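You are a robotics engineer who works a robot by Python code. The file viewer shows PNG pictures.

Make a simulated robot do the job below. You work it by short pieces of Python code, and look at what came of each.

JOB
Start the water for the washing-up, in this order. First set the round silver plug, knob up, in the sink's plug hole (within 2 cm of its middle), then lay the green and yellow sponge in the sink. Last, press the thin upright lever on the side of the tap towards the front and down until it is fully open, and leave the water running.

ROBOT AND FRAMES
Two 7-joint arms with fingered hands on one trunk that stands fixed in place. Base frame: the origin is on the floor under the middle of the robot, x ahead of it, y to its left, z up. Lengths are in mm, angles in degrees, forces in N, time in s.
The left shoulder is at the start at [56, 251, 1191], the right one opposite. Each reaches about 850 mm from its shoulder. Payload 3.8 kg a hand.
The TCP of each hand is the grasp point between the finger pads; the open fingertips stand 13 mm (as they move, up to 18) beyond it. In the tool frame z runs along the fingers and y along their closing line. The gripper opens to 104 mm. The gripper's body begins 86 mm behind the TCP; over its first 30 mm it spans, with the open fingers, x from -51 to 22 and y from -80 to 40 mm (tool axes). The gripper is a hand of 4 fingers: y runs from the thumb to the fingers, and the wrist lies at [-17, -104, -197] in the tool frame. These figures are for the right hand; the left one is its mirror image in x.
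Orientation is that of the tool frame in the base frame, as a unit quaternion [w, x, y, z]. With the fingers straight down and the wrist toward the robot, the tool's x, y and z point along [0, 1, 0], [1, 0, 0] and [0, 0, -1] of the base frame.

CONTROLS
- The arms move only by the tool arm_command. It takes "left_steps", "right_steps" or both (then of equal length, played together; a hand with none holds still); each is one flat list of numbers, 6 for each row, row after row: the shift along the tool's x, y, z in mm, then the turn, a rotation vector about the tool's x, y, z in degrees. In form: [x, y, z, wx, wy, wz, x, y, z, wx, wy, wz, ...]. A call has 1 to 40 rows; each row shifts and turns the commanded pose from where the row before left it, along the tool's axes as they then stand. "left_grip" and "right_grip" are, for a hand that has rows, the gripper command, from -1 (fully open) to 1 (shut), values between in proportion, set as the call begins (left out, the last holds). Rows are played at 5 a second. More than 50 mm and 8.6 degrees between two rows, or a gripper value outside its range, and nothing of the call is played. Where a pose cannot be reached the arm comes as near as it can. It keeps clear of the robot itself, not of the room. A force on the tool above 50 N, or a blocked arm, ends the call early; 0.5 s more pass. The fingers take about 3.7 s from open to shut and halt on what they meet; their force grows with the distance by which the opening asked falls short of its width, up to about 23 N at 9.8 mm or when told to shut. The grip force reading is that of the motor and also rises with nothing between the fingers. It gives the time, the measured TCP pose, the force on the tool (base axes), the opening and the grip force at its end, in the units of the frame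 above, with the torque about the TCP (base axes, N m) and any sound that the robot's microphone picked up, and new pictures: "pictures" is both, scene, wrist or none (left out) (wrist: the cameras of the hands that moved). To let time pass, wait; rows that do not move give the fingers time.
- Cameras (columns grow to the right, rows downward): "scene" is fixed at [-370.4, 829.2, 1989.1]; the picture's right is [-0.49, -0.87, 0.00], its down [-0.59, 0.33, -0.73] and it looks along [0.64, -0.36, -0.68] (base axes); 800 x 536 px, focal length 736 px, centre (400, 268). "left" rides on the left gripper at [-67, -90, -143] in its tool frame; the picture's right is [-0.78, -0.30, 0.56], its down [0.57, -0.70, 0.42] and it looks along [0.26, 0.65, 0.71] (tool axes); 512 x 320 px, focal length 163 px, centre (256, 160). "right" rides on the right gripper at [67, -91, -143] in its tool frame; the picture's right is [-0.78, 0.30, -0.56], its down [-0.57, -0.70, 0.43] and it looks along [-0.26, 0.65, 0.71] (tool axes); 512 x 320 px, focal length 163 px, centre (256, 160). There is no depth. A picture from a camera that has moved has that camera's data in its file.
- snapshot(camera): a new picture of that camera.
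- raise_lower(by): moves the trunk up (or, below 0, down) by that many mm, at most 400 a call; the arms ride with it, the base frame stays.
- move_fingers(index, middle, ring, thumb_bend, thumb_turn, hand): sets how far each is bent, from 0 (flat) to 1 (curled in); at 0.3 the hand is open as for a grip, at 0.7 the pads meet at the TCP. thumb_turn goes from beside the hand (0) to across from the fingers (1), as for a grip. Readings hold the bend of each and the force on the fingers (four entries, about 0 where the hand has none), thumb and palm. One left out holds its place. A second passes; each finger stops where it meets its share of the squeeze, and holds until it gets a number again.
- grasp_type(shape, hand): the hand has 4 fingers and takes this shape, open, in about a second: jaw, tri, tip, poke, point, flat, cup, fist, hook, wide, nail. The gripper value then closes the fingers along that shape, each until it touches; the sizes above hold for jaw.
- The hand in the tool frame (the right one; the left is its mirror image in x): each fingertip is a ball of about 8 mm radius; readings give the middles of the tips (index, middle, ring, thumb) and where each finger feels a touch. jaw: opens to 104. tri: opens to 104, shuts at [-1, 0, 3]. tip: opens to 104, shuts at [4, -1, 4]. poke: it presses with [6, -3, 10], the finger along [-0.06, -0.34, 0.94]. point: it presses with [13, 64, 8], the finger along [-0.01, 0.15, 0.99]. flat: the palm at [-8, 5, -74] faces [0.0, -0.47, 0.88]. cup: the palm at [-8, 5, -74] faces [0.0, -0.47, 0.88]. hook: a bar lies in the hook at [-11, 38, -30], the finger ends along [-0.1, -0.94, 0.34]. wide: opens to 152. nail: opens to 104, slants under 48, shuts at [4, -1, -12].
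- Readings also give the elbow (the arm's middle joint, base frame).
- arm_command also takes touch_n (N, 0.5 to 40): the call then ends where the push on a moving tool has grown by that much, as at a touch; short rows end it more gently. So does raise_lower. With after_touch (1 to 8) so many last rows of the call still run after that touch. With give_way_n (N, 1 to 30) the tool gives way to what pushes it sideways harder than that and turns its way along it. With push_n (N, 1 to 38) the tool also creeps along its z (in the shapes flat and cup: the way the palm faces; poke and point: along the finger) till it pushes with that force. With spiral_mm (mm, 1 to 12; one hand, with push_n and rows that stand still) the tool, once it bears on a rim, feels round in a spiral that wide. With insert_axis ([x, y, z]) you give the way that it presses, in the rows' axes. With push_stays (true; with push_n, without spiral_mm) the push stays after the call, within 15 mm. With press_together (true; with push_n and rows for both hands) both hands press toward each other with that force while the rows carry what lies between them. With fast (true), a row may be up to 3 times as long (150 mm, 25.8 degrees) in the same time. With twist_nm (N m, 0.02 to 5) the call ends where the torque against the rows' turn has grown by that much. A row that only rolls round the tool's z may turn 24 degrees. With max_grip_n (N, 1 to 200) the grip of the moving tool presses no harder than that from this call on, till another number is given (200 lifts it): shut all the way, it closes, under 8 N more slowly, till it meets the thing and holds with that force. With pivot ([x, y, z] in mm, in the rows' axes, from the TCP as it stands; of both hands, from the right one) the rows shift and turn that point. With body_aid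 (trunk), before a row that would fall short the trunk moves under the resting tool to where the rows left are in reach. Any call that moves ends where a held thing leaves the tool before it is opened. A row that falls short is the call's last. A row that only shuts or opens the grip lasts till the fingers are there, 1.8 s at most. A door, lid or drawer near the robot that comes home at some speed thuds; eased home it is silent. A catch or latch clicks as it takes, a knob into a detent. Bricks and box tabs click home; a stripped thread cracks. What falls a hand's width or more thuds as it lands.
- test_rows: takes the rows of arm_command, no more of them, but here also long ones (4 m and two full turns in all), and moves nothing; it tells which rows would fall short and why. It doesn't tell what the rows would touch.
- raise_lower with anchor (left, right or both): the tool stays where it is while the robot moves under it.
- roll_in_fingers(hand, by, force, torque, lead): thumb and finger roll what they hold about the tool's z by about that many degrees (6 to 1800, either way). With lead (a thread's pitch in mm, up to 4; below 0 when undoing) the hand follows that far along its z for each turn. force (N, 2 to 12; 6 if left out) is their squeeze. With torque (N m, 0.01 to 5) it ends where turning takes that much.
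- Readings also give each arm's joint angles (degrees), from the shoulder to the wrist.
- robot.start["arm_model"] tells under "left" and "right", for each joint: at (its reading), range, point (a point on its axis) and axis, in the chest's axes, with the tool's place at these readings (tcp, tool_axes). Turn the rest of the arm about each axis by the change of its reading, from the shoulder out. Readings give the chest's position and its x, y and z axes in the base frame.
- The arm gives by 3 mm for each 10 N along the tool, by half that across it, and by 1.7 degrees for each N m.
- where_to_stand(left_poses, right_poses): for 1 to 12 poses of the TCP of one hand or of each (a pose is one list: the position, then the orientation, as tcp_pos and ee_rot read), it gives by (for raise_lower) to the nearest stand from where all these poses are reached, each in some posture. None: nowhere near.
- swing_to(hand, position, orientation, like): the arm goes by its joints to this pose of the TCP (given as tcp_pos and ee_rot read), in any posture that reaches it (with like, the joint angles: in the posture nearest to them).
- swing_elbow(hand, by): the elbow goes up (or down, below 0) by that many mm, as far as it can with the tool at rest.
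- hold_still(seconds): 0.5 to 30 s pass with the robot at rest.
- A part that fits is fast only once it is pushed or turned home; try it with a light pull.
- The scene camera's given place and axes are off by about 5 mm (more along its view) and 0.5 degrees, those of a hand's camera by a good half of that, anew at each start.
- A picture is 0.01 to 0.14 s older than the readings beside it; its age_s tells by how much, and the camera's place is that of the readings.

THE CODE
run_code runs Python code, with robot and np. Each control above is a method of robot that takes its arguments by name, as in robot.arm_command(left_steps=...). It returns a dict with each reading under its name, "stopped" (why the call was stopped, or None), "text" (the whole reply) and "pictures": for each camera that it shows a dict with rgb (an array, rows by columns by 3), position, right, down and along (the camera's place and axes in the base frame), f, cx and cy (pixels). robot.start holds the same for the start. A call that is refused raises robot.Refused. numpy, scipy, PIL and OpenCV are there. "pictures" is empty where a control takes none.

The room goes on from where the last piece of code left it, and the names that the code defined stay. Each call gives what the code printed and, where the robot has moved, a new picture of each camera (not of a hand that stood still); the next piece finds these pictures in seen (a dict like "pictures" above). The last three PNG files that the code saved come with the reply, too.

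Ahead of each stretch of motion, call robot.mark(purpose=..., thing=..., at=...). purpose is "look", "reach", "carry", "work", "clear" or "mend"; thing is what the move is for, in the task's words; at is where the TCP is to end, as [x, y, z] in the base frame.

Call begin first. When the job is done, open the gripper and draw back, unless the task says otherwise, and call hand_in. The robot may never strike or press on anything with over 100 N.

Request:
begin()

```text
The code runs in /workdir/runs/start0.
time_s: 0.0
left_tcp_pos: [411.2, 434.9, 1245.0]
left_ee_rot: [-0.001, 0.707, 0.707, 0.0]
left_ft_force: [-0.1, -0.5, -0.1]
left_torque: [0.01, 0.01, 0.01]
left_width: 103.7
left_grip_force: 0.0
left_shape: jaw
left_bend: [0.3, 0.3, 0.3, 0.3, 0.98]
left_finger forces: [0.1, 0.0, 0.1, 0.0, 0.0, 0.0]
left_fingertips: [[-11.1, 58.4, 2.9], [11.2, 60.0, 3.7], [35.1, 59.9, -0.3], [-0.8, -59.4, 0.7]]
left_joint angles: [83.0, 70.7, -19.9, 110.0, 82.8, -115.3, 28.2]
left_elbow: [175.1, 552.2, 1192.6]
right_tcp_pos: [515.0, 6.0, 1210.3]
right_ee_rot: [0.0, 0.707, 0.707, -0.002]
right_ft_force: [0.9, 0.2, 0.3]
right_torque: [-0.01, -0.02, -0.02]
right_width: 104.0
right_grip_force: 0.0
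right_shape: jaw
right_bend: [0.3, 0.3, 0.3, 0.3, 0.98]
right_finger forces: [0.1, 0.0, 0.0, 0.1, 0.0, 0.0]
right_fingertips: [[11.5, 59.4, 3.2], [-10.7, 60.0, 4.5], [-35.2, 59.5, 0.3], [0.8, -60.1, 0.4]]
right_joint angles: [122.3, 13.3, -83.4, 91.5, -100.1, 94.4, -102.7]
right_elbow: [341.1, -296.3, 1339.3]
trunk travel left (down, up): [-343.0, 414.0]
chest position: [41.4, 0.7, 1192.0]
chest axes: [[0.995, -0.0004, -0.1004], [0.0002, 1.0, -0.0014], [0.1004, 0.0014, 0.9949]]
at 0 s; pictures: scene, right, left
```

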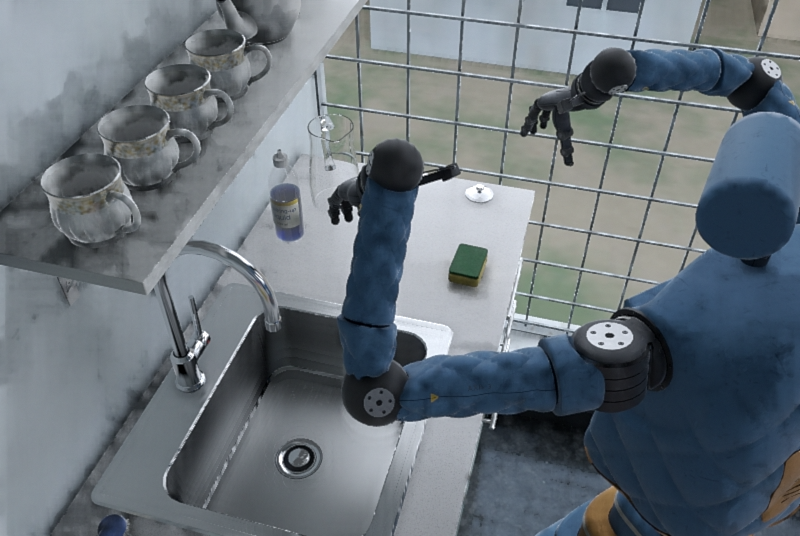

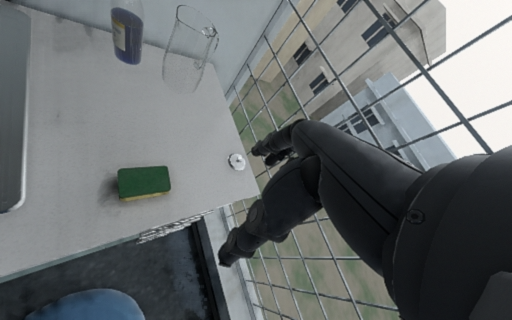

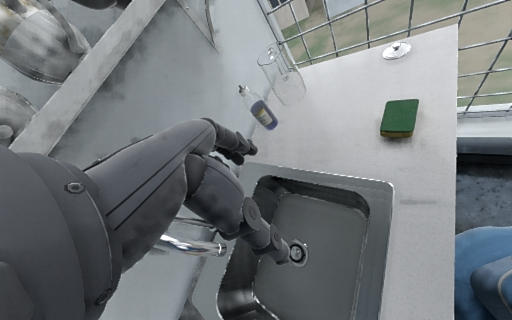

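```python
import numpy as np, cv2
from PIL import Image
S=robot.start
print(S.keys())
for k,p in S['pictures'].items():
    print(k,{a:(b if a!='rgb' else b.shape) for a,b in p.items()})
print(S['arm_model'])
def crop(p,box,scale,name):
    im=Image.fromarray(np.asarray(p['rgb']).astype(np.uint8)).crop(box)
    im=im.resize((int(im.width*scale),int(im.height*scale)),Image.BICUBIC); im.save(name)
P0=S['pictures']
crop(P0['scene'],(130,220,350,420),5,'a.png')
crop(P0['scene'],(420,160,540,300),7,'b.png')
crop(P0['left'],(140,0,512,320),3,'c.png')
```

```text
dict_keys(['stopped', 'text', 'time_s', 'left_tcp_pos', 'left_ee_rot', 'left_ft_force', 'left_torque', 'left_width', 'left_grip_force', 'left_shape', 'left_bend', 'left_finger forces', 'left_fingertips', 'left_joint angles', 'left_elbow', 'right_tcp_pos', 'right_ee_rot', 'right_ft_force', 'right_torque', 'right_width', 'right_grip_force', 'right_shape', 'right_bend', 'right_finger forces', 'right_fingertips', 'right_joint angles', 'right_elbow', 'trunk travel left (down, up)', 'chest position', 'chest axes', 'pictures', 'arm_model'])
scene {'position': array([-370.4,  829.2, 1989.1]), 'right': array([-0.492 , -0.8706,  0.    ]), 'down': array([-0.5923,  0.3347, -0.7329]), 'along': array([ 0.6381, -0.3606, -0.6803]), 'f': 736.3, 'cx': 400.0, 'cy': 268.0, 'age_s': 0.021, 'rgb': (536, 800, 3)}
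right {'position': array([ 426.5,   73. , 1352.5]), 'right': array([ 0.2968, -0.7762,  0.5562]), 'down': array([-0.7027, -0.572 , -0.4233]), 'along': array([ 0.6467, -0.2653, -0.7151]), 'f': 163.1, 'cx': 256.0, 'cy': 160.0, 'age_s': 0.04, 'rgb': (320, 512, 3)}
left {'position': array([ 321. ,  368.6, 1386.5]), 'right': array([-0.2979, -0.7755, -0.5567]), 'down': array([-0.7008,  0.5736, -0.424 ]), 'along': array([ 0.6481,  0.2638, -0.7143]), 'f': 163.1, 'cx': 256.0, 'cy': 160.0, 'age_s': 0.024, 'rgb': (320, 512, 3)}
{'left': {'at': [82.98, 70.74, -19.86, 109.96, 82.79, -115.31, 28.22], 'range': [[-66.0, 170.0], [-23.0, 147.0], [-147.0, 147.0], [2.0, 144.0], [-164.0, 164.0], [-115.0, 115.0], [-172.0, 172.0]], 'point': [[16.1, 180.0, 0.8], [16.1, 249.0, 0.9], [47.7, 340.3, -2.7], [134.3, 550.0, 15.2], [175.7, 534.3, 104.6], [234.9, 447.5, 277.5], [272.3, 447.6, 237.3]], 'axis': [[0.0001, -1.0, -0.0014], [0.119, -0.0014, 0.9929], [-0.3274, -0.9441, 0.038], [0.8412, -0.3095, -0.4434], [-0.2927, 0.4288, -0.8547], [-0.3456, -0.8808, -0.3236], [-0.6808, -0.002, 0.7325]], 'slides': [False, False, False, False, False, False, False], 'tcp': [359.0, 431.2, 92.8], 'tool_axes': [[-0.0009, 1.0, 0.0019], [0.9947, 0.0007, 0.1029], [0.1029, 0.002, -0.9947]]}, 'right': {'at': [122.27, 13.27, -83.41, 91.47, -100.07, 94.36, -102.74], 'range': [[-66.0, 170.0], [-23.0, 147.0], [-147.0, 147.0], [2.0, 144.0], [-164.0, 164.0], [-115.0, 115.0], [-172.0, 172.0]], 'point': [[16.1, -183.3, 0.3], [16.1, -252.3, 0.2], [95.6, -274.6, 50.7], [284.8, -297.9, 175.1], [319.6, -211.4, 210.4], [341.8, -14.6, 252.3], [379.2, -14.6, 212.0]], 'axis': [[0.0001, -1.0, -0.0014], [0.5366, 0.0012, -0.8438], [0.8213, -0.2301, 0.522], [-0.5553, -0.1129, 0.824], [0.1096, 0.9722, 0.2071], [-0.7146, 0.2219, -0.6634], [0.6805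, 0.0011, -0.7327]], 'slides': [False, False, False, False, False, False, False], 'tcp': [465.8, 2.4, 67.5], 'tool_axes': [[0.0002, 1.0, 0.0017], [0.9947, -0.0004, 0.1025], [0.1025, 0.0017, -0.9947]]}}
at 0 s; pictures: a.png, b.png, c.png
```

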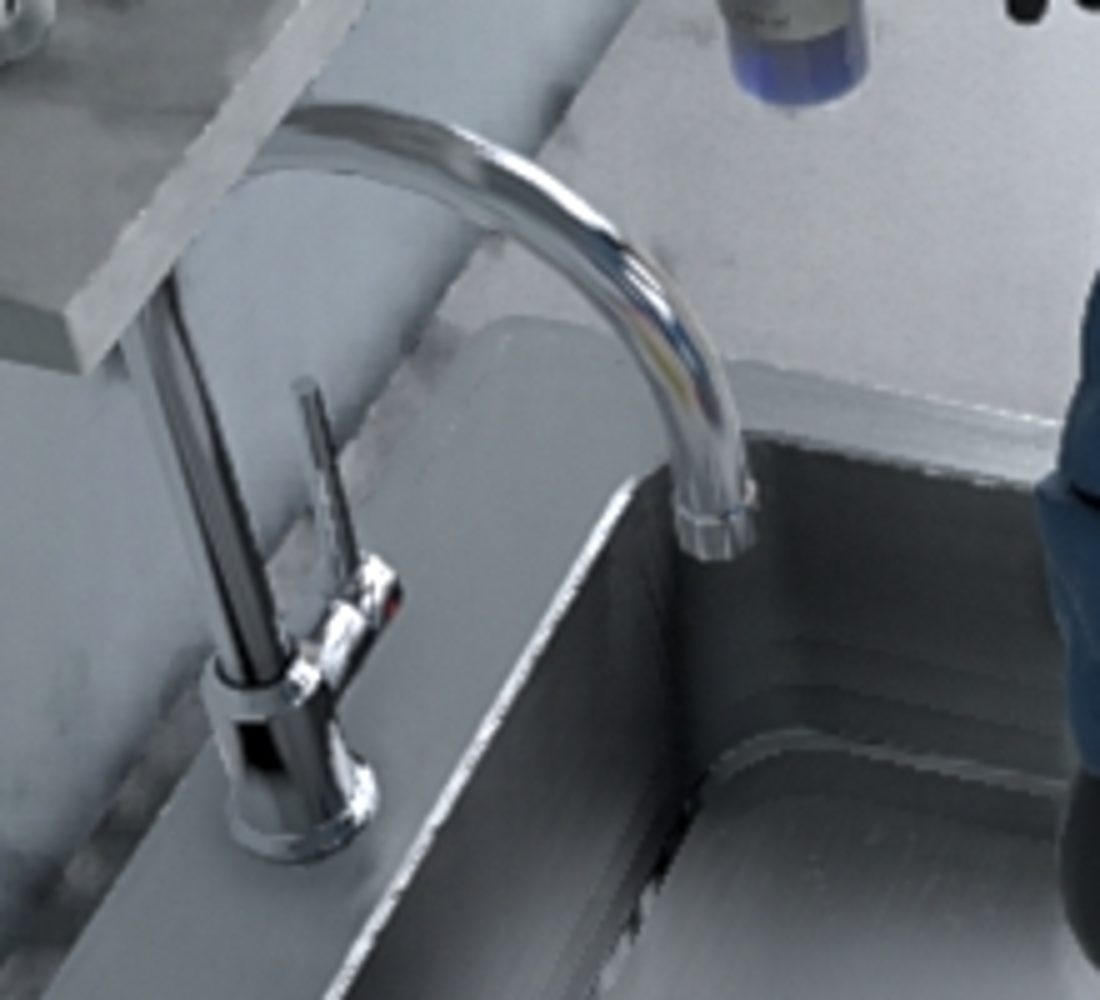

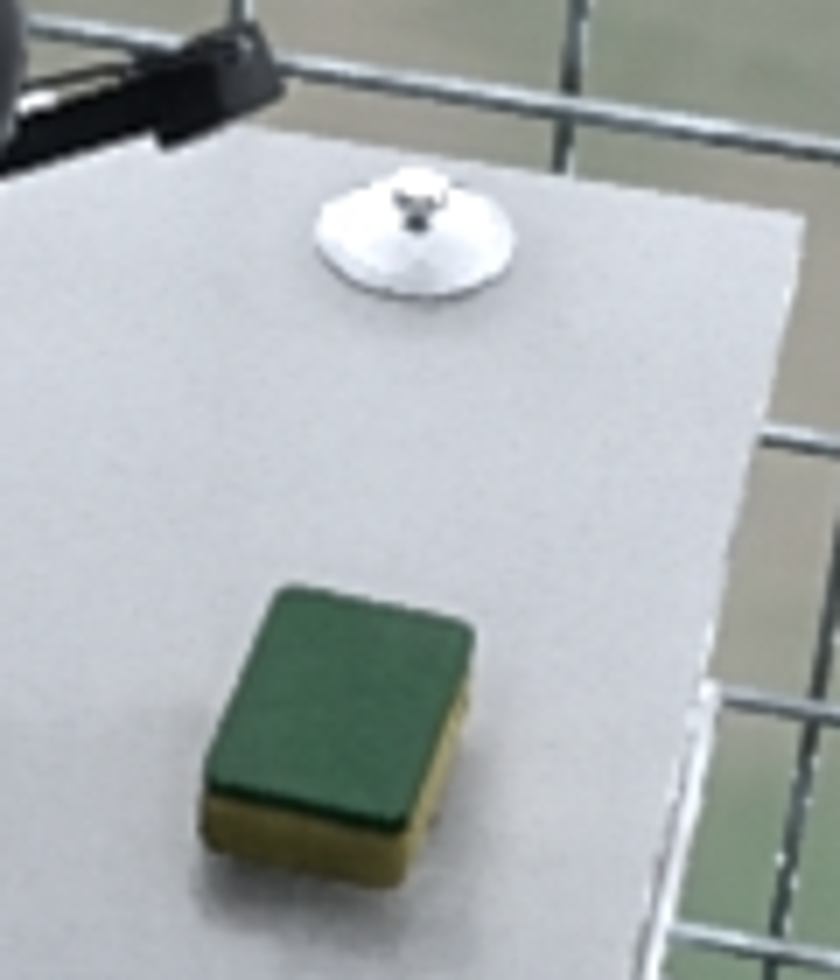

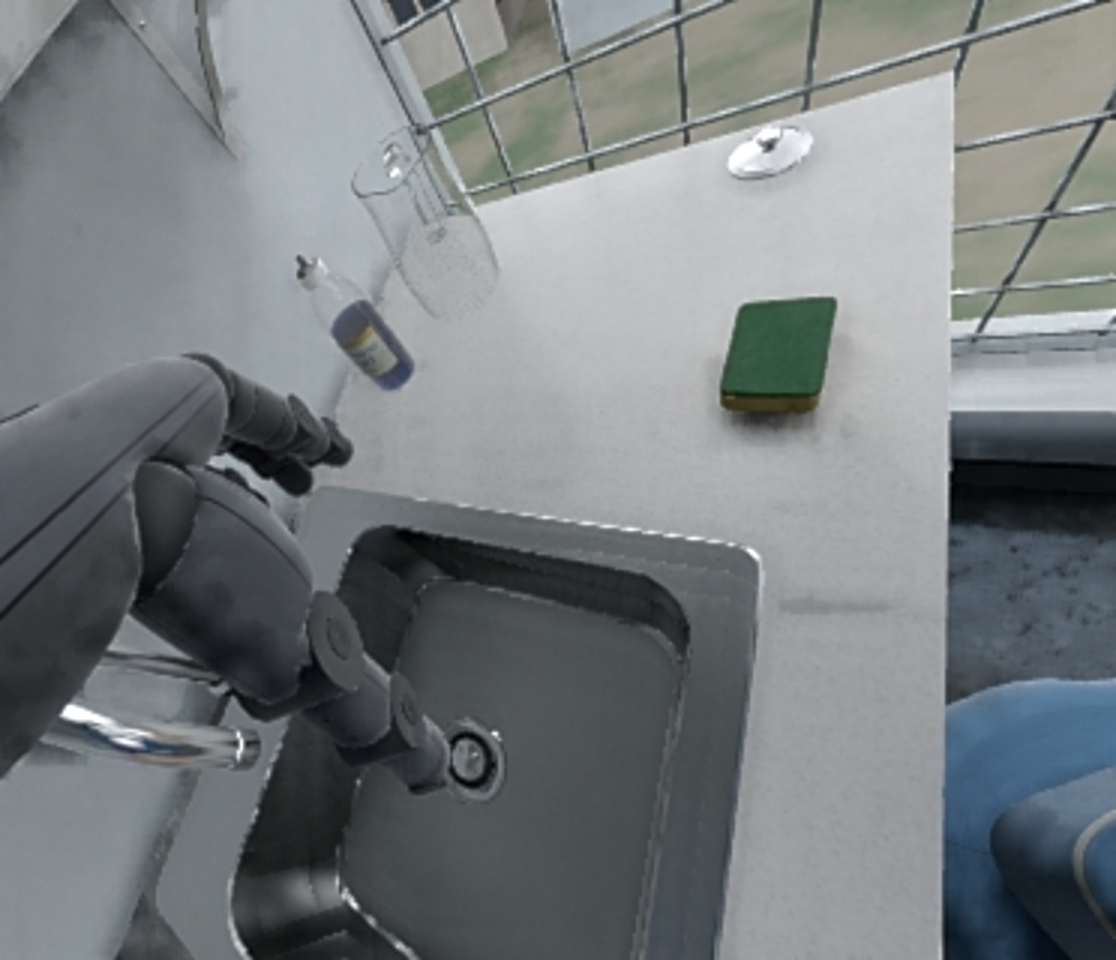

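```python
crop(P0['right'],(100,130,270,230),6,'a.png')
crop(P0['left'],(365,20,475,150),7,'b.png')
crop(P0['scene'],(80,270,480,536),2.7,'c.png')
```

```text
at 0 s; pictures: a.png, b.png, c.png
```

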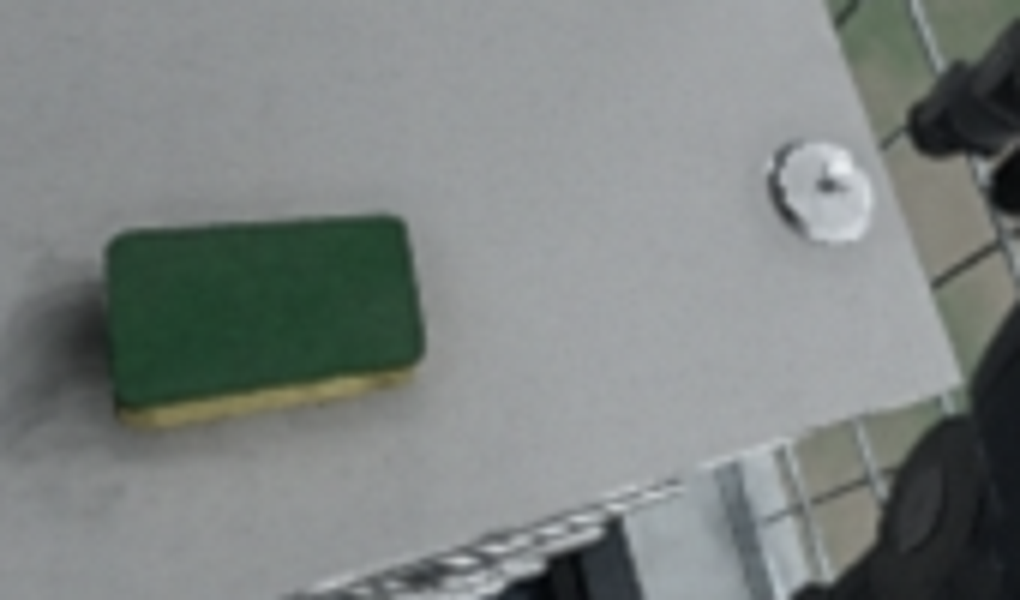

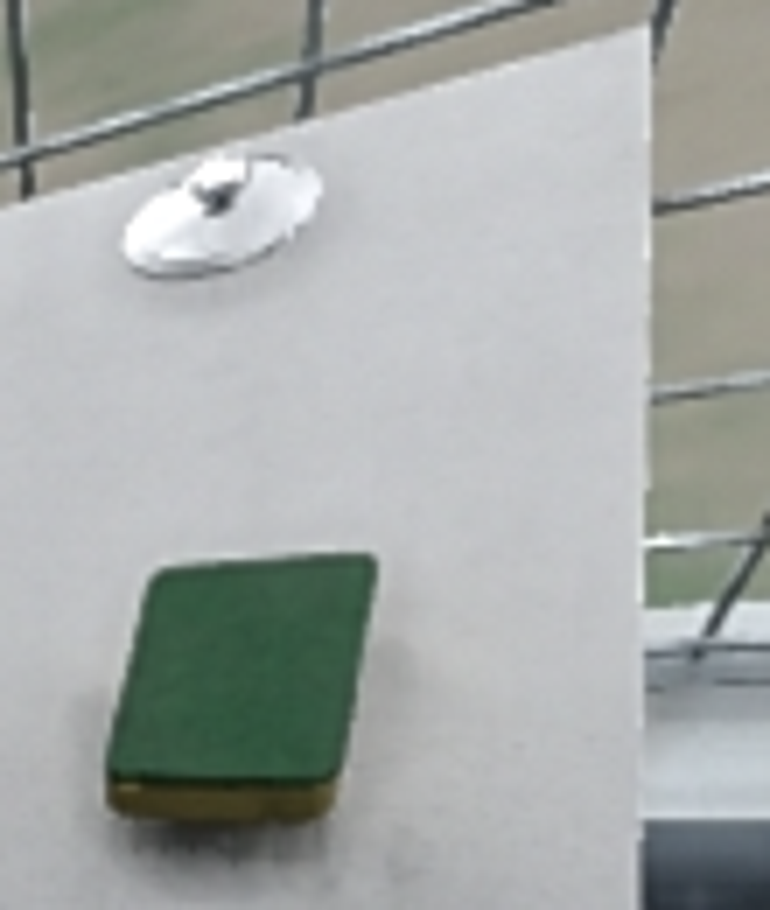

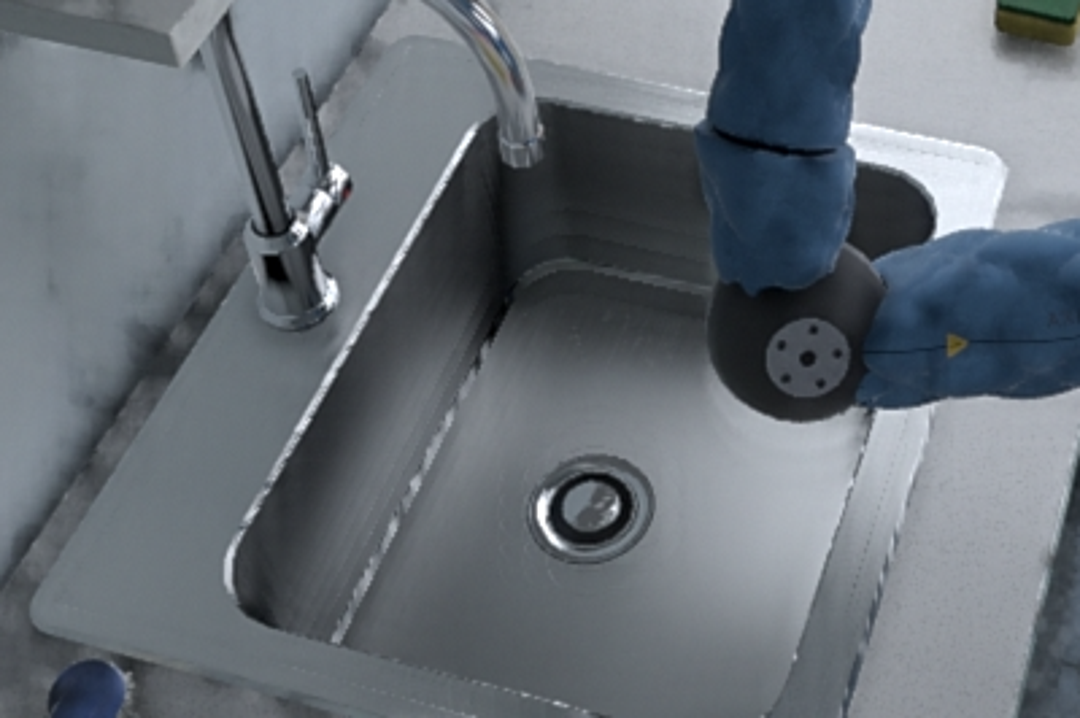

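```python
np.set_printoptions(precision=1,suppress=True)
def ray(p,u,v):
    d=np.array(p['along'])+np.array(p['right'])*(u-p['cx'])/p['f']+np.array(p['down'])*(v-p['cy'])/p['f']
    return np.array(p['position'],float),d/np.linalg.norm(d)
def proj(p,X):
    d=np.array(X,float)-p['position']
    z=d@p['along']
    return np.stack([p['cx']+p['f']*(d@p['right'])/z,p['cy']+p['f']*(d@p['down'])/z],-1)
def tri(*obs):
    A=np.zeros((3,3));b=np.zeros(3)
    for p,u,v in obs:
        o,d=ray(p,u,v);M=np.eye(3)-np.outer(d,d);A+=M;b+=M@o
    X=np.linalg.solve(A,b)
    return X,[np.round(proj(p,X)-[u,v],1).tolist() for p,u,v in obs]
def onz(p,u,v,z):
    o,d=ray(p,u,v);return o+d*(z-o[2])/d[2]
sc,R0,L0=P0['scene'],P0['right'],P0['left']
s=lambda u,v:(sc,420+u/7,160+v/7)
r=lambda u,v:(R0,100+u/6,130+v/6)
l=lambda u,v:(L0,365+u/7,20+v/7)
print('corner',tri(s(805,215),r(962,385),l(648,24)))
print('plug disc',tri(s(416,237),r(821,192),l(222,215)))
print('plug stem',tri(s(417,221),r(826,185),l(218,205)))
print('knob',tri(s(419,187),r(840,163),l(219,175)))
print('sp far-back',tri(s(282,582),r(402,212),l(153,568)))
print('sp far-front',tri(s(478,622),r(428,362),l(380,550)))
print('sp near-front',tri(s(406,826),r(116,408),l(337,778)))
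print('sp near-back',tri(s(203,782),r(105,234),l(105,773)))
s2=lambda u,v:(sc,80+u/2.7,270+v/2.7)
l2=lambda u,v:(L0,140+u/3,v/3)
print('drain',tri(s2(591,508),l2(471,759)))
print('spout',tri(s2(522,158),l2(255,748)))
print('rim corner',tri(s2(1000,155),l2(757,552)))
```

```text
corner (array([ 698.5, -143.9,  930.7]), [[-0.1, 0.4], [0.1, -0.2], [0.4, -0.4]])
plug disc (array([750.1, -23. , 933. ]), [[1.2, 0.2], [0.0, -0.4], [-0.6, 0.4]])
plug stem (array([751.2, -22.5, 938.8]), [[0.8, 0.3], [0.0, -0.3], [-0.4, 0.1]])
knob (array([751.1, -20.3, 955.6]), [[0.3, -0.3], [-0.4, 0.7], [-1.0, -0.2]])
sp far-back (array([605.6, 127.1, 953.2]), [[0.8, -0.2], [0.1, -0.2], [-0.6, 0.4]])
sp far-front (array([560.9,  85.1, 952.3]), [[0.8, -0.0], [-0.0, -0.3], [-0.5, 0.2]])
sp near-front (array([500.8, 152.4, 949.1]), [[0.4, -0.4], [0.2, -0.2], [-0.3, 0.5]])
sp near-back (array([545.9, 193.5, 949.4]), [[0.7, -0.5], [0.4, -0.3], [-0.4, 0.8]])
drain (array([425.5, 605.3, 734.7]), [[0.7, 0.3], [-0.4, -0.2]])
spout (array([ 429.2,  610.7, 1107.9]), [[0.8, 0.9], [-0.8, -0.6]])
rim corner (array([433.4, 258.2, 919.8]), [[1.3, -0.1], [-1.4, 0.1]])
at 0 s; pictures: none, as the robot has not moved
```

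```python
Z=922
for nm,(u,v) in dict(corner=(535,190.7),edge1=(509,326),edge2=(481,430),edge3=(459,535),
   rimFR=(452,326),rimBR=(228,282),rimBL=(89,501),rimF=(394,535),
   bowlBR=(260,308),bowlBL=(160,497),bowlFR=(432,335),bowlF=(374,514), tapbase=(190,381),bottle=(290,234),jug=(334,195)).items():
    print(nm,onz(sc,u,v,Z))
print(onz(L0,457.5,24,Z),onz(L0,455.7,150,Z),onz(L0,454,319,Z))
def ortho(p,z,x0,x1,y0,y1,sc_=1.0):
    xs=np.arange(x1,x0,-1/sc_);ys=np.arange(y1,y0,-1/sc_)
    X,Y=np.meshgrid(xs,ys,indexing='ij')
    Pt=np.stack([X,Y,np.full_like(X,z)],-1)
    uv=proj(p,Pt).astype(np.float32)-0.5
    im=cv2.remap(np.asarray(p['rgb']).astype(np.uint8),uv[...,0],uv[...,1],cv2.INTER_CUBIC)
    im[((Pt-p['position'])@p['along'])<=0]=0
    return im
im=ortho(sc,Z,-100,1200,-300,1100,0.75)
for x in range(0,1200,100):
    cv2.line(im,(0,int((1200-x)*.75)),(15,int((1200-x)*.75)),(255,0,0),1);cv2.putText(im,str(x),(16,int((1200-x)*.75)),0,0.4,(255,0,0))
for y in range(-200,1100,100):
    cv2.line(im,(int((1100-y)*.75),0),(int((1100-y)*.75),15),(255,0,0),1);cv2.putText(im,str(y),(int((1100-y)*.75),26),0,0.4,(255,0,0))
Image.fromarray(im).save('a.png')
```

```text
corner [ 708.6 -153.   922. ]
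edge1 [379.4 159.6 922. ]
edge2 [204.8 343.9 922. ]
edge3 [ 62.6 480.7 922. ]
rimFR [434.5 257.  922. ]
rimBR [769.8 597.3 922. ]
rimBL [399.9 961.4 922. ]
rimF [111.6 567.4 922. ]
bowlBR [666.1 567.1 922. ]
bowlBL [351.3 861.2 922. ]
bowlFR [433.6 303.5 922. ]
bowlF [157.4 577.7 922. ]
tapbase [555.  747.2 922. ]
bottle [849.4 423.1 922. ]
jug [930.8 274.7 922. ]
[ 703.9 -150.9  922. ] [431.6 124.2 922. ] [218.8 338.1 922. ]
at 0 s; pictures: a.png
```

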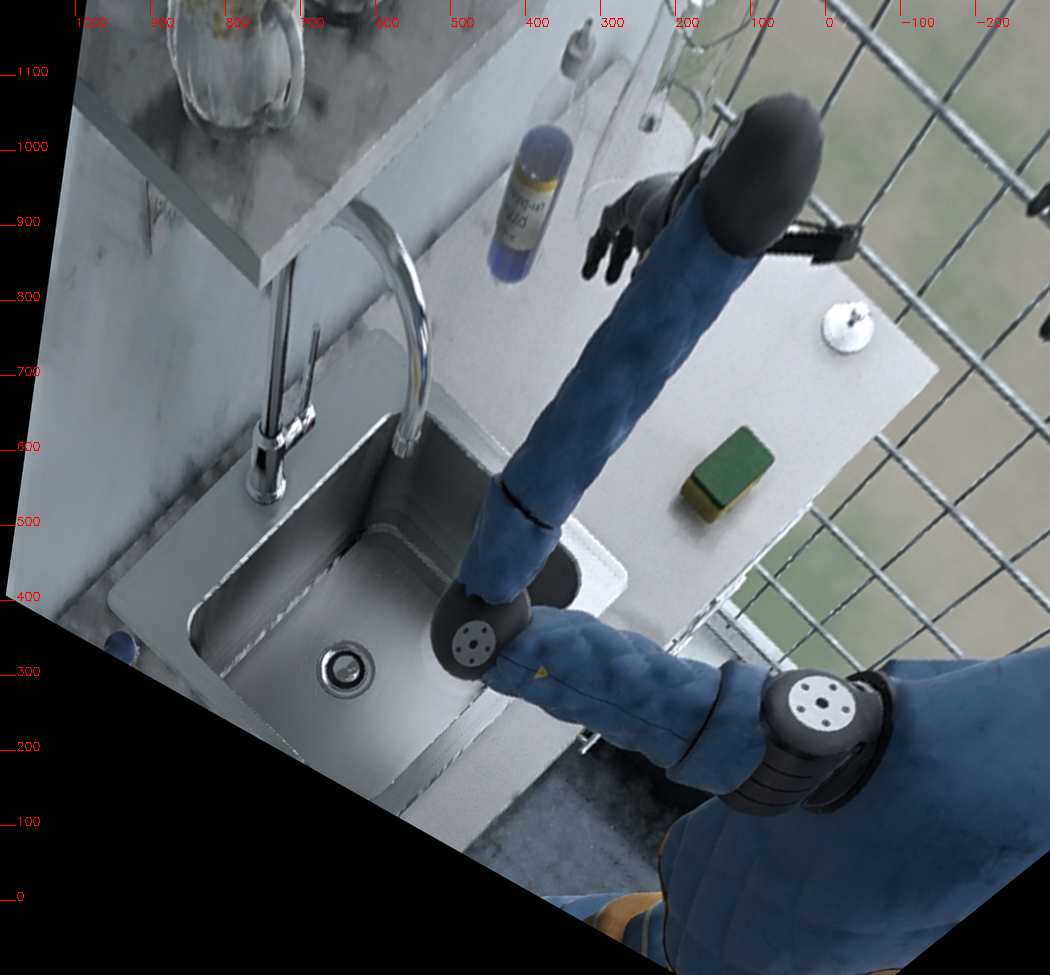

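```python
from scipy.spatial.transform import Rotation as Rot, Slerp
A=np.array([1,1,0])/np.sqrt(2);B=np.array([-1,1,0])/np.sqrt(2);UP=np.array([0,0,1.])
def ab(X): X=np.asarray(X,float);return np.stack([X@A,X@B,X@UP],-1)
def W(a,b,z): return a*A+b*B+z*UP
def q2R(q): return Rot.from_quat([q[1],q[2],q[3],q[0]])
def R2q(R): q=R.as_quat();return [float(q[3]),float(q[0]),float(q[1]),float(q[2])]
Rdown=Rot.from_matrix(np.array([[0,1,0],[1,0,0],[0,0,-1.]]).T)
def ori(yaw,pitch=0,roll=0):
    # pitch>0: fingers swing forward (away from wrist side)
    return Rot.from_euler('z',yaw,degrees=True)*Rot.from_euler('y',-pitch,degrees=True)*Rot.from_euler('x',roll,degrees=True)*Rdown
def pose(p,R): return [float(x) for x in p]+R2q(R)
for yaw in (-45,-30,-20,0):
  for pit in (0,10,20):
    try:
        r_=robot.where_to_stand(left_poses=[pose([750,-22,955],ori(yaw,pit))])
        print(yaw,pit,r_['text'])
    except robot.Refused as e: print(e)
for yaw in (0,20,45):
    r_=robot.where_to_stand(left_poses=[pose([425,605,765],ori(yaw,0))]);print(yaw,r_['text'])
```

```text
-45 0 by: None
-45 10 by: -300.0
-45 20 by: -300.0
-30 0 by: None
-30 10 by: -300.0
-30 20 by: -300.0
-20 0 by: None
-20 10 by: -200.0
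-20 20 by: -300.0
0 0 by: None
0 10 by: -300.0
0 20 by: -300.0
0 by: -100.0
20 by: 0.0
45 by: 0.0
at 0 s; pictures: scene
```

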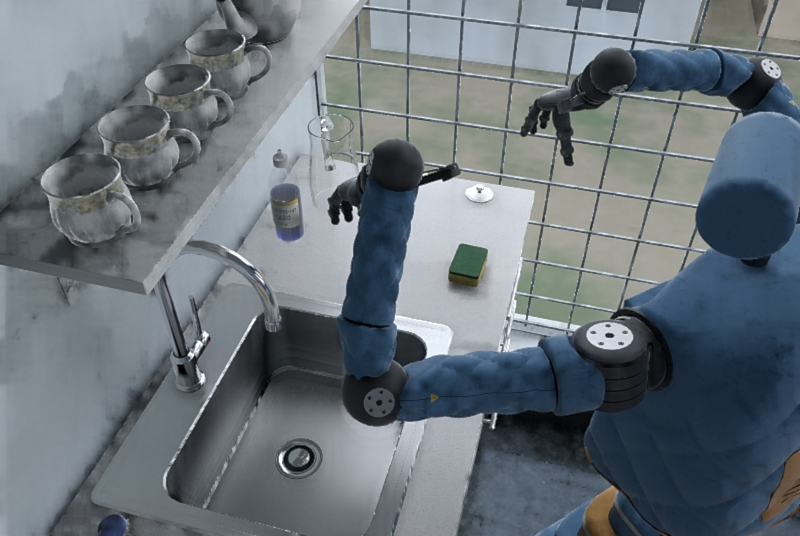

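```python
AM=S['arm_model']
def fk(side,q,chest=None):
    m=AM[side]
    chest=chest or cur
    C=np.array(chest['chest axes']).T; c0=np.array(chest['chest position'])
    R=np.eye(3);t=np.zeros(3);pts=[]
    for i in range(7):
        p=np.array(m['point'][i]);ax=np.array(m['axis'][i]);ax=ax/np.linalg.norm(ax)
        pts.append(R@p+t)
        Ri=Rot.from_rotvec(ax*np.radians(q[i]-m['at'][i])).as_matrix()
        t=t+R@(p-Ri@p);R=R@Ri
    tcp=R@np.array(m['tcp'])+t;T=R@np.array(m['tool_axes']).T
    return C@tcp+c0,C@T,np.array(pts)@C.T+c0
cur=S
print(fk('left',S['left_joint angles']))
for e in (2,10,15,20,30,40):
    q=list(S['left_joint angles']);q[3]=e
    pts=fk('left',q)[2];print(e,np.linalg.norm(pts[5]-pts[1]))
for yaw in (-35,-20,-5):
  for pit in (15,25,30,35,40,50):
    r_=robot.where_to_stand(left_poses=[pose([750,-22,955],ori(yaw,pit))])
    print('L',yaw,pit,r_['text'])
for pit in (0,10,20,30):
    r_=robot.where_to_stand(right_poses=[pose([750,-22,955],ori(18,pit))])
    print('R',pit,r_['text'])
```

```text
(array([ 408.1,  431.5, 1247.6]), array([[ 0.,  1.,  0.],
       [ 1., -0.,  0.],
       [ 0.,  0., -1.]]), array([[  57.5,  180.7, 1190.9],
       [  57.6,  249.7, 1190.9],
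       [  88.7,  341. , 1184. ],
       [ 176.9,  550.6, 1192.9],
       [ 227. ,  534.9, 1277.6],
       [ 303.2,  448.1, 1443.8],
       [ 336.4,  448.1, 1400. ]]))
2 620.8468187361053
10 622.7100675290158
15 622.3363483052409
20 620.7798038724752
30 614.1323862611408
40 602.8186241022358
L -35 15 by: -300.0
L -35 25 by: -300.0
L -35 30 by: -300.0
L -35 35 by: -200.0
L -35 40 by: -200.0
L -35 50 by: -200.0
L -20 15 by: -300.0
L -20 25 by: -300.0
L -20 30 by: -200.0
L -20 35 by: -300.0
L -20 40 by: -100.0
L -20 50 by: -100.0
L -5 15 by: -300.0
L -5 25 by: -300.0
L -5 30 by: -300.0
L -5 35 by: 0.0
L -5 40 by: 0.0
L -5 50 by: -100.0
R 0 by: -200.0
R 10 by: -200.0
R 20 by: -300.0
R 30 by: -200.0
at 0 s; pictures: scene
```

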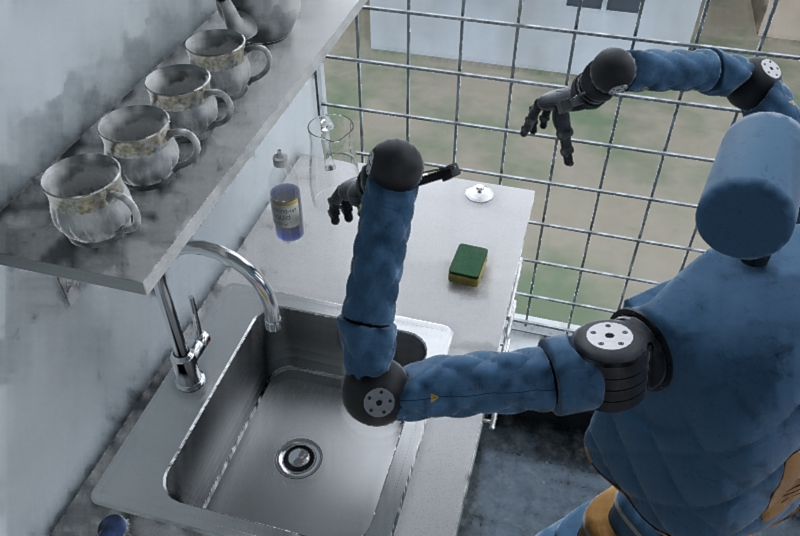

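```python
crop(sc,(300,0,620,220),3.5,'a.png')
crop(L0,(250,0,512,170),4.2,'b.png')
crop(R0,(150,0,400,220),4.4,'c.png')
```

```text
at 0 s; pictures: a.png, b.png, c.png
```

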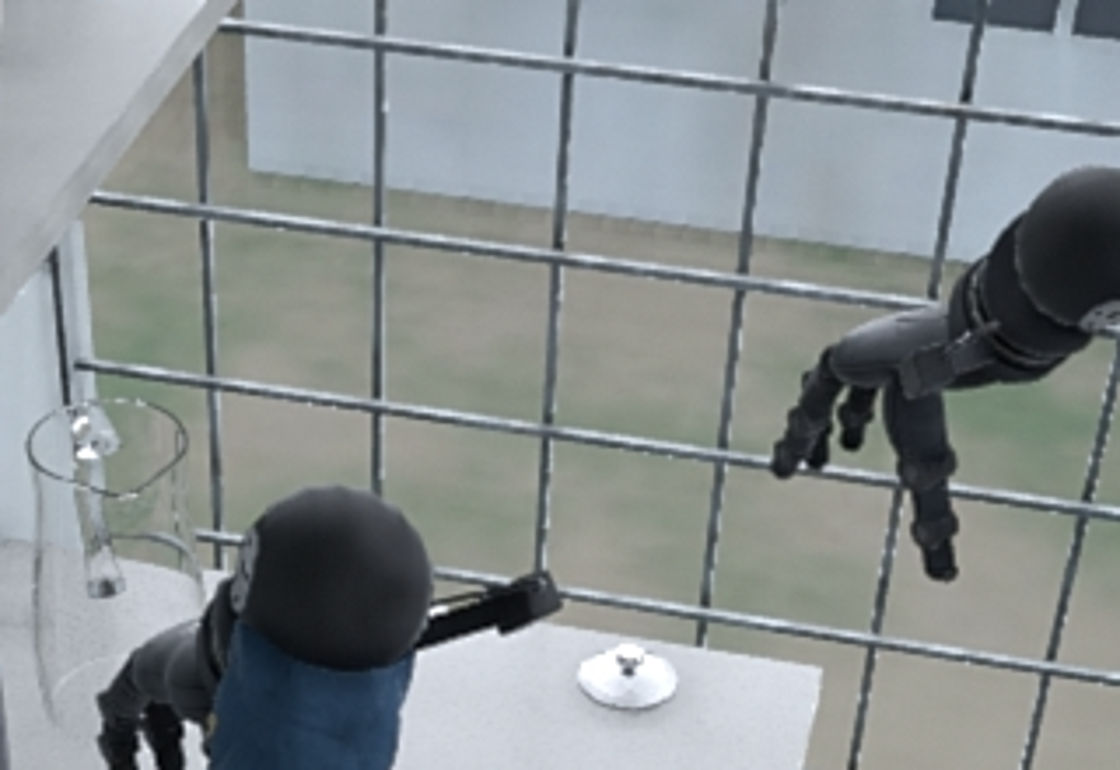

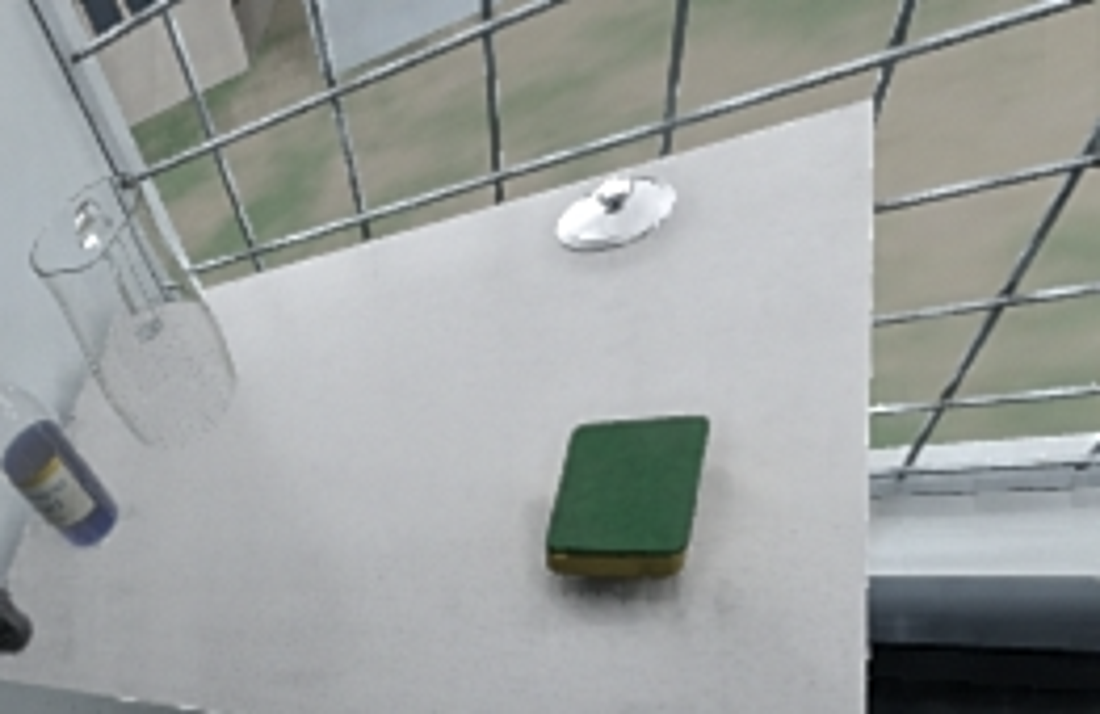

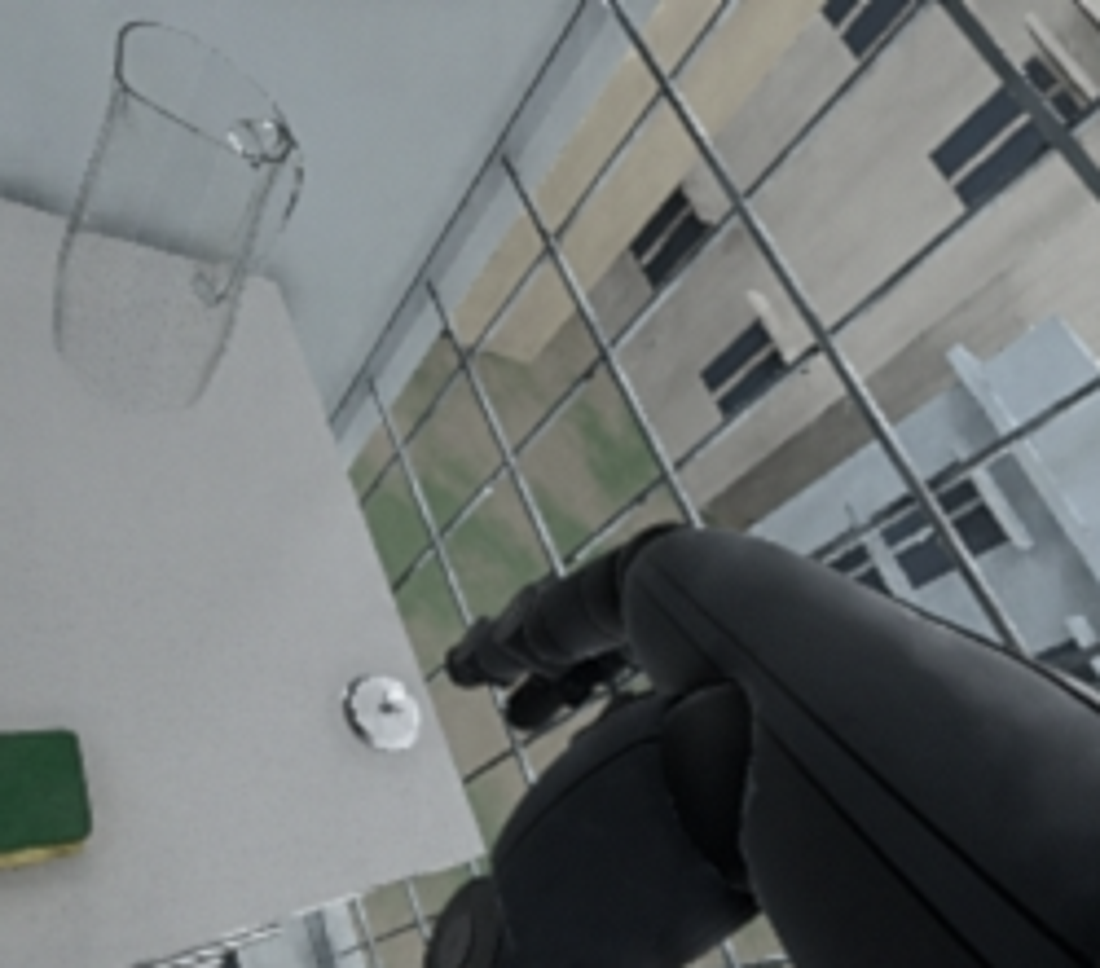

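```python
from scipy.optimize import least_squares
sc['cam']='scene';R0['cam']='right';L0['cam']='left'
sg=lambda u,v:(sc,300+u/3.5,v/3.5)
lg=lambda u,v:(L0,250+u/4.2,v/4.2)
rg=lambda u,v:(R0,150+u/4.4,v/4.4)
OBS=dict(
 corner=[s(805,215),r(962,385),l(648,24)],
 stem=[s(417,221),r(826,185),l(218,205)],
 disc=[s(416,237),r(823,192),l(222,213)],
 sp1=[s(282,582),r(402,212),l(153,568)],sp2=[s(478,622),r(428,362),l(380,550)],
 sp3=[s(406,826),r(116,408),l(337,778)],sp4=[s(203,782),r(105,234),l(105,773)],
 drain=[s2(591,508),l2(471,759)],spout=[s2(522,158),l2(255,748)],
 g01=[sg(217,539),lg(252,253),rg(401,450)],g02=[lg(360,219),rg(436,541)],
 g04=[sg(706,613),lg(668,126)],g05=[sg(875,641),lg(888,60)],
 g11=[sg(213,384),lg(215,144),rg(465,361)],g12=[sg(378,407),lg(333,93),rg(509,459)],g13=[sg(549,432),lg(486,28)],
 g21=[sg(206,213),lg(165,5),rg(551,243)],g22=[sg(378,235),rg(605,352)],g23=[sg(559,259),rg(669,476)],
 g32=[sg(381,43),rg(739,204)],g33=[sg(569,65),rg(824,339)])
CAMS=['scene','right','left'];CORR={c:np.zeros(6) for c in CAMS}
def fix(p,c=None):
    c=CORR[p['cam']] if c is None else c
    M=np.stack([p['right'],p['down'],p['along']],1)
    M2=M@Rot.from_rotvec(np.radians(c[3:])).as_matrix()
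    q=dict(p);q['position']=p['position']+M@c[:3];q['right'],q['down'],q['along']=M2.T
    return q
def BA(verbose=True):
    names=list(OBS);X0=np.array([tri(*OBS[n])[0] for n in names])
    sig={'scene':np.array([4,4,8,.4,.4,.4]),'right':np.array([2.5,2.5,4,.25,.25,.25]),'left':np.array([2.5,2.5,4,.25,.25,.25])}
    def res(x):
        cs={c:x[6*i:6*i+6] for i,c in enumerate(CAMS)};X=x[18:].reshape(-1,3);out=[cs[c]/sig[c] for c in CAMS];cache={}
        for n,Xi in zip(names,X):
            for p,u,v in OBS[n]:
                if id(p) not in cache: cache[id(p)]=fix(p,cs[p['cam']])
                out.append((proj(cache[id(p)],Xi)-[u,v])/0.4)
        return np.concatenate(out)
    o=least_squares(res,np.r_[np.zeros(18),X0.ravel()],loss='soft_l1',f_scale=2)
    for i,c in enumerate(CAMS): CORR[c]=o.x[6*i:6*i+6]
    PT=dict(zip(names,o.x[18:].reshape(-1,3)))
    if verbose:
        for c in CAMS: print(c,np.round(CORR[c],2).tolist())
        for n in names: print(n,PT[n],ab(PT[n]),[np.round(proj(fix(p),PT[n])-[u,v],1).tolist() for p,u,v in OBS[n]])
    return PT
PT=BA()
```

```text
scene [1.39, 1.96, 8.18, -0.06, -0.01, 0.18]
right [1.84, 1.19, 1.5, -0.03, 0.2, 0.08]
left [-3.1, 0.99, 0.3, -0.39, 0.03, 0.01]
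corner [ 713.4 -158.8  909.5] [ 392.1 -616.7  909.5] [[0.0, 0.1], [0.0, -0.2], [0.1, 0.0]]
stem [764.5 -31.3 921.3] [ 518.5 -562.7  921.3] [[-0.1, -0.0], [-0.0, 0.1], [-0.0, -0.1]]
disc [764.6 -32.9 914.7] [ 517.4 -563.9  914.7] [[0.4, -0.3], [-0.1, 0.0], [-0.2, 0.3]]
sp1 [611.2 124.5 941.9] [ 520.2 -344.1  941.9] [[-0.2, -0.1], [-0.0, 0.2], [0.0, -0.0]]
sp2 [565.8  81.7 940.8] [ 457.9 -342.3  940.8] [[0.2, 0.2], [-0.1, -0.2], [-0.1, -0.1]]
sp3 [503.8 150.8 939.5] [ 462.9 -249.6  939.5] [[-0.1, 0.0], [0.0, -0.0], [0.1, 0.0]]
sp4 [549.3 192.6 940. ] [ 524.6 -252.2  940. ] [[-0.3, -0.2], [0.0, 0.1], [0.3, 0.2]]
drain [419.8 606.9 743.2] [726.  132.4 743.2] [[0.2, 0.1], [-0.3, -0.1]]
spout [ 424.7  610.9 1111.5] [ 732.3  131.7 1111.5] [[0.1, 0.1], [-0.1, -0.1]]
g01 [1175.5   74.6  822.3] [ 883.9 -778.4  822.3] [[-0.0, -0.1], [0.0, 0.0], [-0.1, 0.1]]
g02 [1085.   -16.8  822.3] [ 755.3 -779.1  822.3] [[0.1, 0.1], [0.1, -0.1]]
g04 [ 914.7 -215.   808.8] [ 494.8 -798.8  808.8] [[0.0, 0.3], [-0.1, -0.3]]
g05 [ 818.1 -302.7  811.7] [ 364.4 -792.5  811.7] [[-0.0, 0.3], [-0.1, -0.3]]
g11 [1168.5   74.9  966. ] [ 879.2 -773.3  966. ] [[0.2, -0.1], [-0.2, 0.3], [0.1, -0.0]]
g12 [1076.8  -14.9  967.3] [ 750.9 -771.9  967.3] [[-0.1, -0.1], [0.2, 0.1], [-0.1, -0.0]]
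g13 [ 987.  -107.   965.8] [ 622.2 -773.6  965.8] [[-0.4, -0.1], [0.5, 0.1]]
g21 [1166.8   75.1 1106.3] [ 878.2 -772.  1106.3] [[0.3, -0.2], [-0.4, 0.2], [-0.1, 0.1]]
g22 [1078.8  -15.4 1105. ] [ 751.9 -773.7 1105. ] [[-0.0, 0.0], [0.1, -0.0]]
g23 [ 988.8 -109.5 1103.5] [ 621.8 -776.6 1103.5] [[0.0, -0.1], [-0.1, 0.0]]
g32 [1078.1  -16.3 1245. ] [ 750.8 -773.8 1245. ] [[-0.1, 0.2], [0.3, -0.0]]
g33 [ 986.8 -106.9 1245.2] [ 622.1 -773.4 1245.2] [[-0.0, 0.1], [0.1, 0.0]]
at 0 s; pictures: none, as the robot has not moved
```

```python
CMD={sd:(np.array(S[sd+'_tcp_pos'],float),q2R(S[sd+'_ee_rot'])) for sd in ('left','right')}
def rows_from(start,poses):
    p,R=start;out=[]
    for p2,R2 in poses:
        out+=list(R.inv().apply(np.array(p2,float)-p))+list(np.degrees((R.inv()*R2).as_rotvec()))
        p,R=np.array(p2,float),R2
    return [float(x) for x in out]
from scipy.interpolate import CubicSpline,PchipInterpolator
def path(start,wps,n=None,step=35,astep=6,ease=True):
    ps=np.array([start[0]]+[w[0] for w in wps],float);Rs=Rot.concatenate([start[1]]+[w[1] for w in wps])
    seg=np.array([max(np.linalg.norm(ps[i+1]-ps[i])/step,np.degrees((Rs[i].inv()*Rs[i+1]).magnitude())/astep,1e-3) for i in range(len(wps))])
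    t=np.r_[0,np.cumsum(seg)]
    if n is None: n=int(np.ceil(t[-1]))+(2 if ease else 0)
    w=np.ones(n)
    if ease and n>=5: w[0]=w[-1]=.35;w[1]=w[-2]=.75
    tt=np.clip(np.cumsum(w)/w.sum()*t[-1],0,t[-1])
    P=PchipInterpolator(t,ps)(tt);RR=Slerp(t,Rs)(tt)
    return [(P[i],RR[i]) for i in range(n)]
plug=np.array([764,-32,938.])
Rpark=(np.array([420,-170,1220.]),ori(0))
for yaw in (-20,-5):
  for pit in (10,15,20,25,30,40):
    Rg=ori(yaw,pit)
    pre=plug-Rg.apply([0,40,100])
    pl=path(CMD['left'],[(pre,Rg)],n=16)+path((pre,Rg),[(plug,Rg)],n=5,ease=False)
    pr=path(CMD['right'],[Rpark],n=8)+[Rpark]*13
    r_=robot.test_rows(left_steps=rows_from(CMD['left'],pl),right_steps=rows_from(CMD['right'],pr))
    print(yaw,pit,r_['text'])
```

```text
-20 10 left hand would fall short: row 21 (row 21: the arm is stretched; short by 9.0 mm and 0.0 degrees; the last pose is in reach with the trunk moved by -50.0 mm; with body_aid the robot looks for a place from which the rows are in reach)
left fingertips at the last pose, as now bent (base frame): [[815.0, -65.0, 948.0], [823.0, -44.0, 947.0], [831.0, -21.0, 951.0], [708.0, -13.0, 929.0]]
right fingertips at the last pose, as now bent (base frame): [[477.0, -159.0, 1217.0], [478.0, -182.0, 1216.0], [477.0, -206.0, 1220.0], [358.0, -171.0, 1219.0]]
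-20 15 every row is in reach
left fingertips at the last pose, as now bent (base frame): [[813.0, -65.0, 953.0], [822.0, -44.0, 952.0], [830.0, -21.0, 956.0], [709.0, -14.0, 924.0]]
right fingertips at the last pose, as now bent (base frame): [[477.0, -159.0, 1217.0], [478.0, -182.0, 1216.0], [477.0, -206.0, 1220.0], [358.0, -171.0, 1219.0]]
-20 20 every row is in reach
left fingertips at the last pose, as now bent (base frame): [[812.0, -64.0, 958.0], [821.0, -43.0, 957.0], [828.0, -20.0, 961.0], [711.0, -15.0, 919.0]]
right fingertips at the last pose, as now bent (base frame): [[477.0, -159.0, 1217.0], [478.0, -182.0, 1216.0], [477.0, -206.0, 1220.0], [358.0, -171.0, 1219.0]]
-20 25 every row is in reach
left fingertips at the last pose, as now bent (base frame): [[810.0, -64.0, 963.0], [820.0, -42.0, 962.0], [826.0, -19.0, 966.0], [713.0, -15.0, 914.0]]
right fingertips at the last pose, as now bent (base frame): [[477.0, -159.0, 1217.0], [478.0, -182.0, 1216.0], [477.0, -206.0, 1220.0], [358.0, -171.0, 1219.0]]
-20 30 every row is in reach
left fingertips at the last pose, as now bent (base frame): [[809.0, -62.0, 967.0], [818.0, -41.0, 967.0], [824.0, -18.0, 970.0], [715.0, -16.0, 909.0]]
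right fingertips at the last pose, as now bent (base frame): [[477.0, -159.0, 1217.0], [478.0, -182.0, 1216.0], [477.0, -206.0, 1220.0], [358.0, -171.0, 1219.0]]
-20 40 every row is in reach
left fingertips at the last pose, as now bent (base frame): [[803.0, -61.0, 976.0], [812.0, -40.0, 976.0], [818.0, -17.0, 979.0], [720.0, -18.0, 901.0]]
right fingertips at the last pose, as now bent (base frame): [[477.0, -159.0, 1217.0], [478.0, -182.0, 1216.0], [477.0, -206.0, 1220.0], [358.0, -171.0, 1219.0]]
-5 10 left hand would fall short: row 21 (row 21: the arm is stretched; short by 11.0 mm and 0.0 degrees; the last pose is in reach with the trunk moved by -200.0 mm; with body_aid the robot looks for a place from which the rows are in reach)
left fingertips at the last pose, as now bent (base frame): [[821.0, -51.0, 948.0], [824.0, -28.0, 947.0], [825.0, -4.0, 951.0], [705.0, -29.0, 929.0]]
right fingertips at the last pose, as now bent (base frame): [[477.0, -159.0, 1217.0], [478.0, -182.0, 1216.0], [477.0, -206.0, 1220.0], [358.0, -171.0, 1219.0]]
-5 15 every row is in reach
left fingertips at the last pose, as now bent (base frame): [[820.0, -51.0, 953.0], [823.0, -28.0, 952.0], [824.0, -4.0, 956.0], [706.0, -29.0, 924.0]]
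right fingertips at the last pose, as now bent (base frame): [[477.0, -159.0, 1217.0], [478.0, -182.0, 1216.0], [477.0, -206.0, 1220.0], [358.0, -171.0, 1219.0]]
-5 20 every row is in reach
left fingertips at the last pose, as now bent (base frame): [[818.0, -51.0, 958.0], [821.0, -28.0, 957.0], [822.0, -4.0, 961.0], [707.0, -29.0, 919.0]]
right fingertips at the last pose, as now bent (base frame): [[477.0, -159.0, 1217.0], [478.0, -182.0, 1216.0], [477.0, -206.0, 1220.0], [358.0, -171.0, 1219.0]]
-5 25 every row is in reach
left fingertips at the last pose, as now bent (base frame): [[816.0, -50.0, 963.0], [820.0, -28.0, 962.0], [820.0, -4.0, 966.0], [709.0, -29.0, 914.0]]
right fingertips at the last pose, as now bent (base frame): [[477.0, -159.0, 1217.0], [478.0, -182.0, 1216.0], [477.0, -206.0, 1220.0], [358.0, -171.0, 1219.0]]
-5 30 every row is in reach
left fingertips at the last pose, as now bent (base frame): [[815.0, -50.0, 968.0], [818.0, -27.0, 967.0], [818.0, -3.0, 971.0], [712.0, -29.0, 910.0]]
right fingertips at the last pose, as now bent (base frame): [[477.0, -159.0, 1217.0], [478.0, -182.0, 1216.0], [477.0, -206.0, 1220.0], [358.0, -171.0, 1219.0]]
-5 40 every row is in reach
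left fingertips at the last pose, as now bent (base frame): [[809.0, -50.0, 976.0], [812.0, -27.0, 976.0], [812.0, -3.0, 979.0], [718.0, -30.0, 901.0]]
right fingertips at the last pose, as now bent (base frame): [[477.0, -159.0, 1217.0], [478.0, -182.0, 1216.0], [477.0, -206.0, 1220.0], [358.0, -171.0, 1219.0]]
at 0 s; pictures: scene
```

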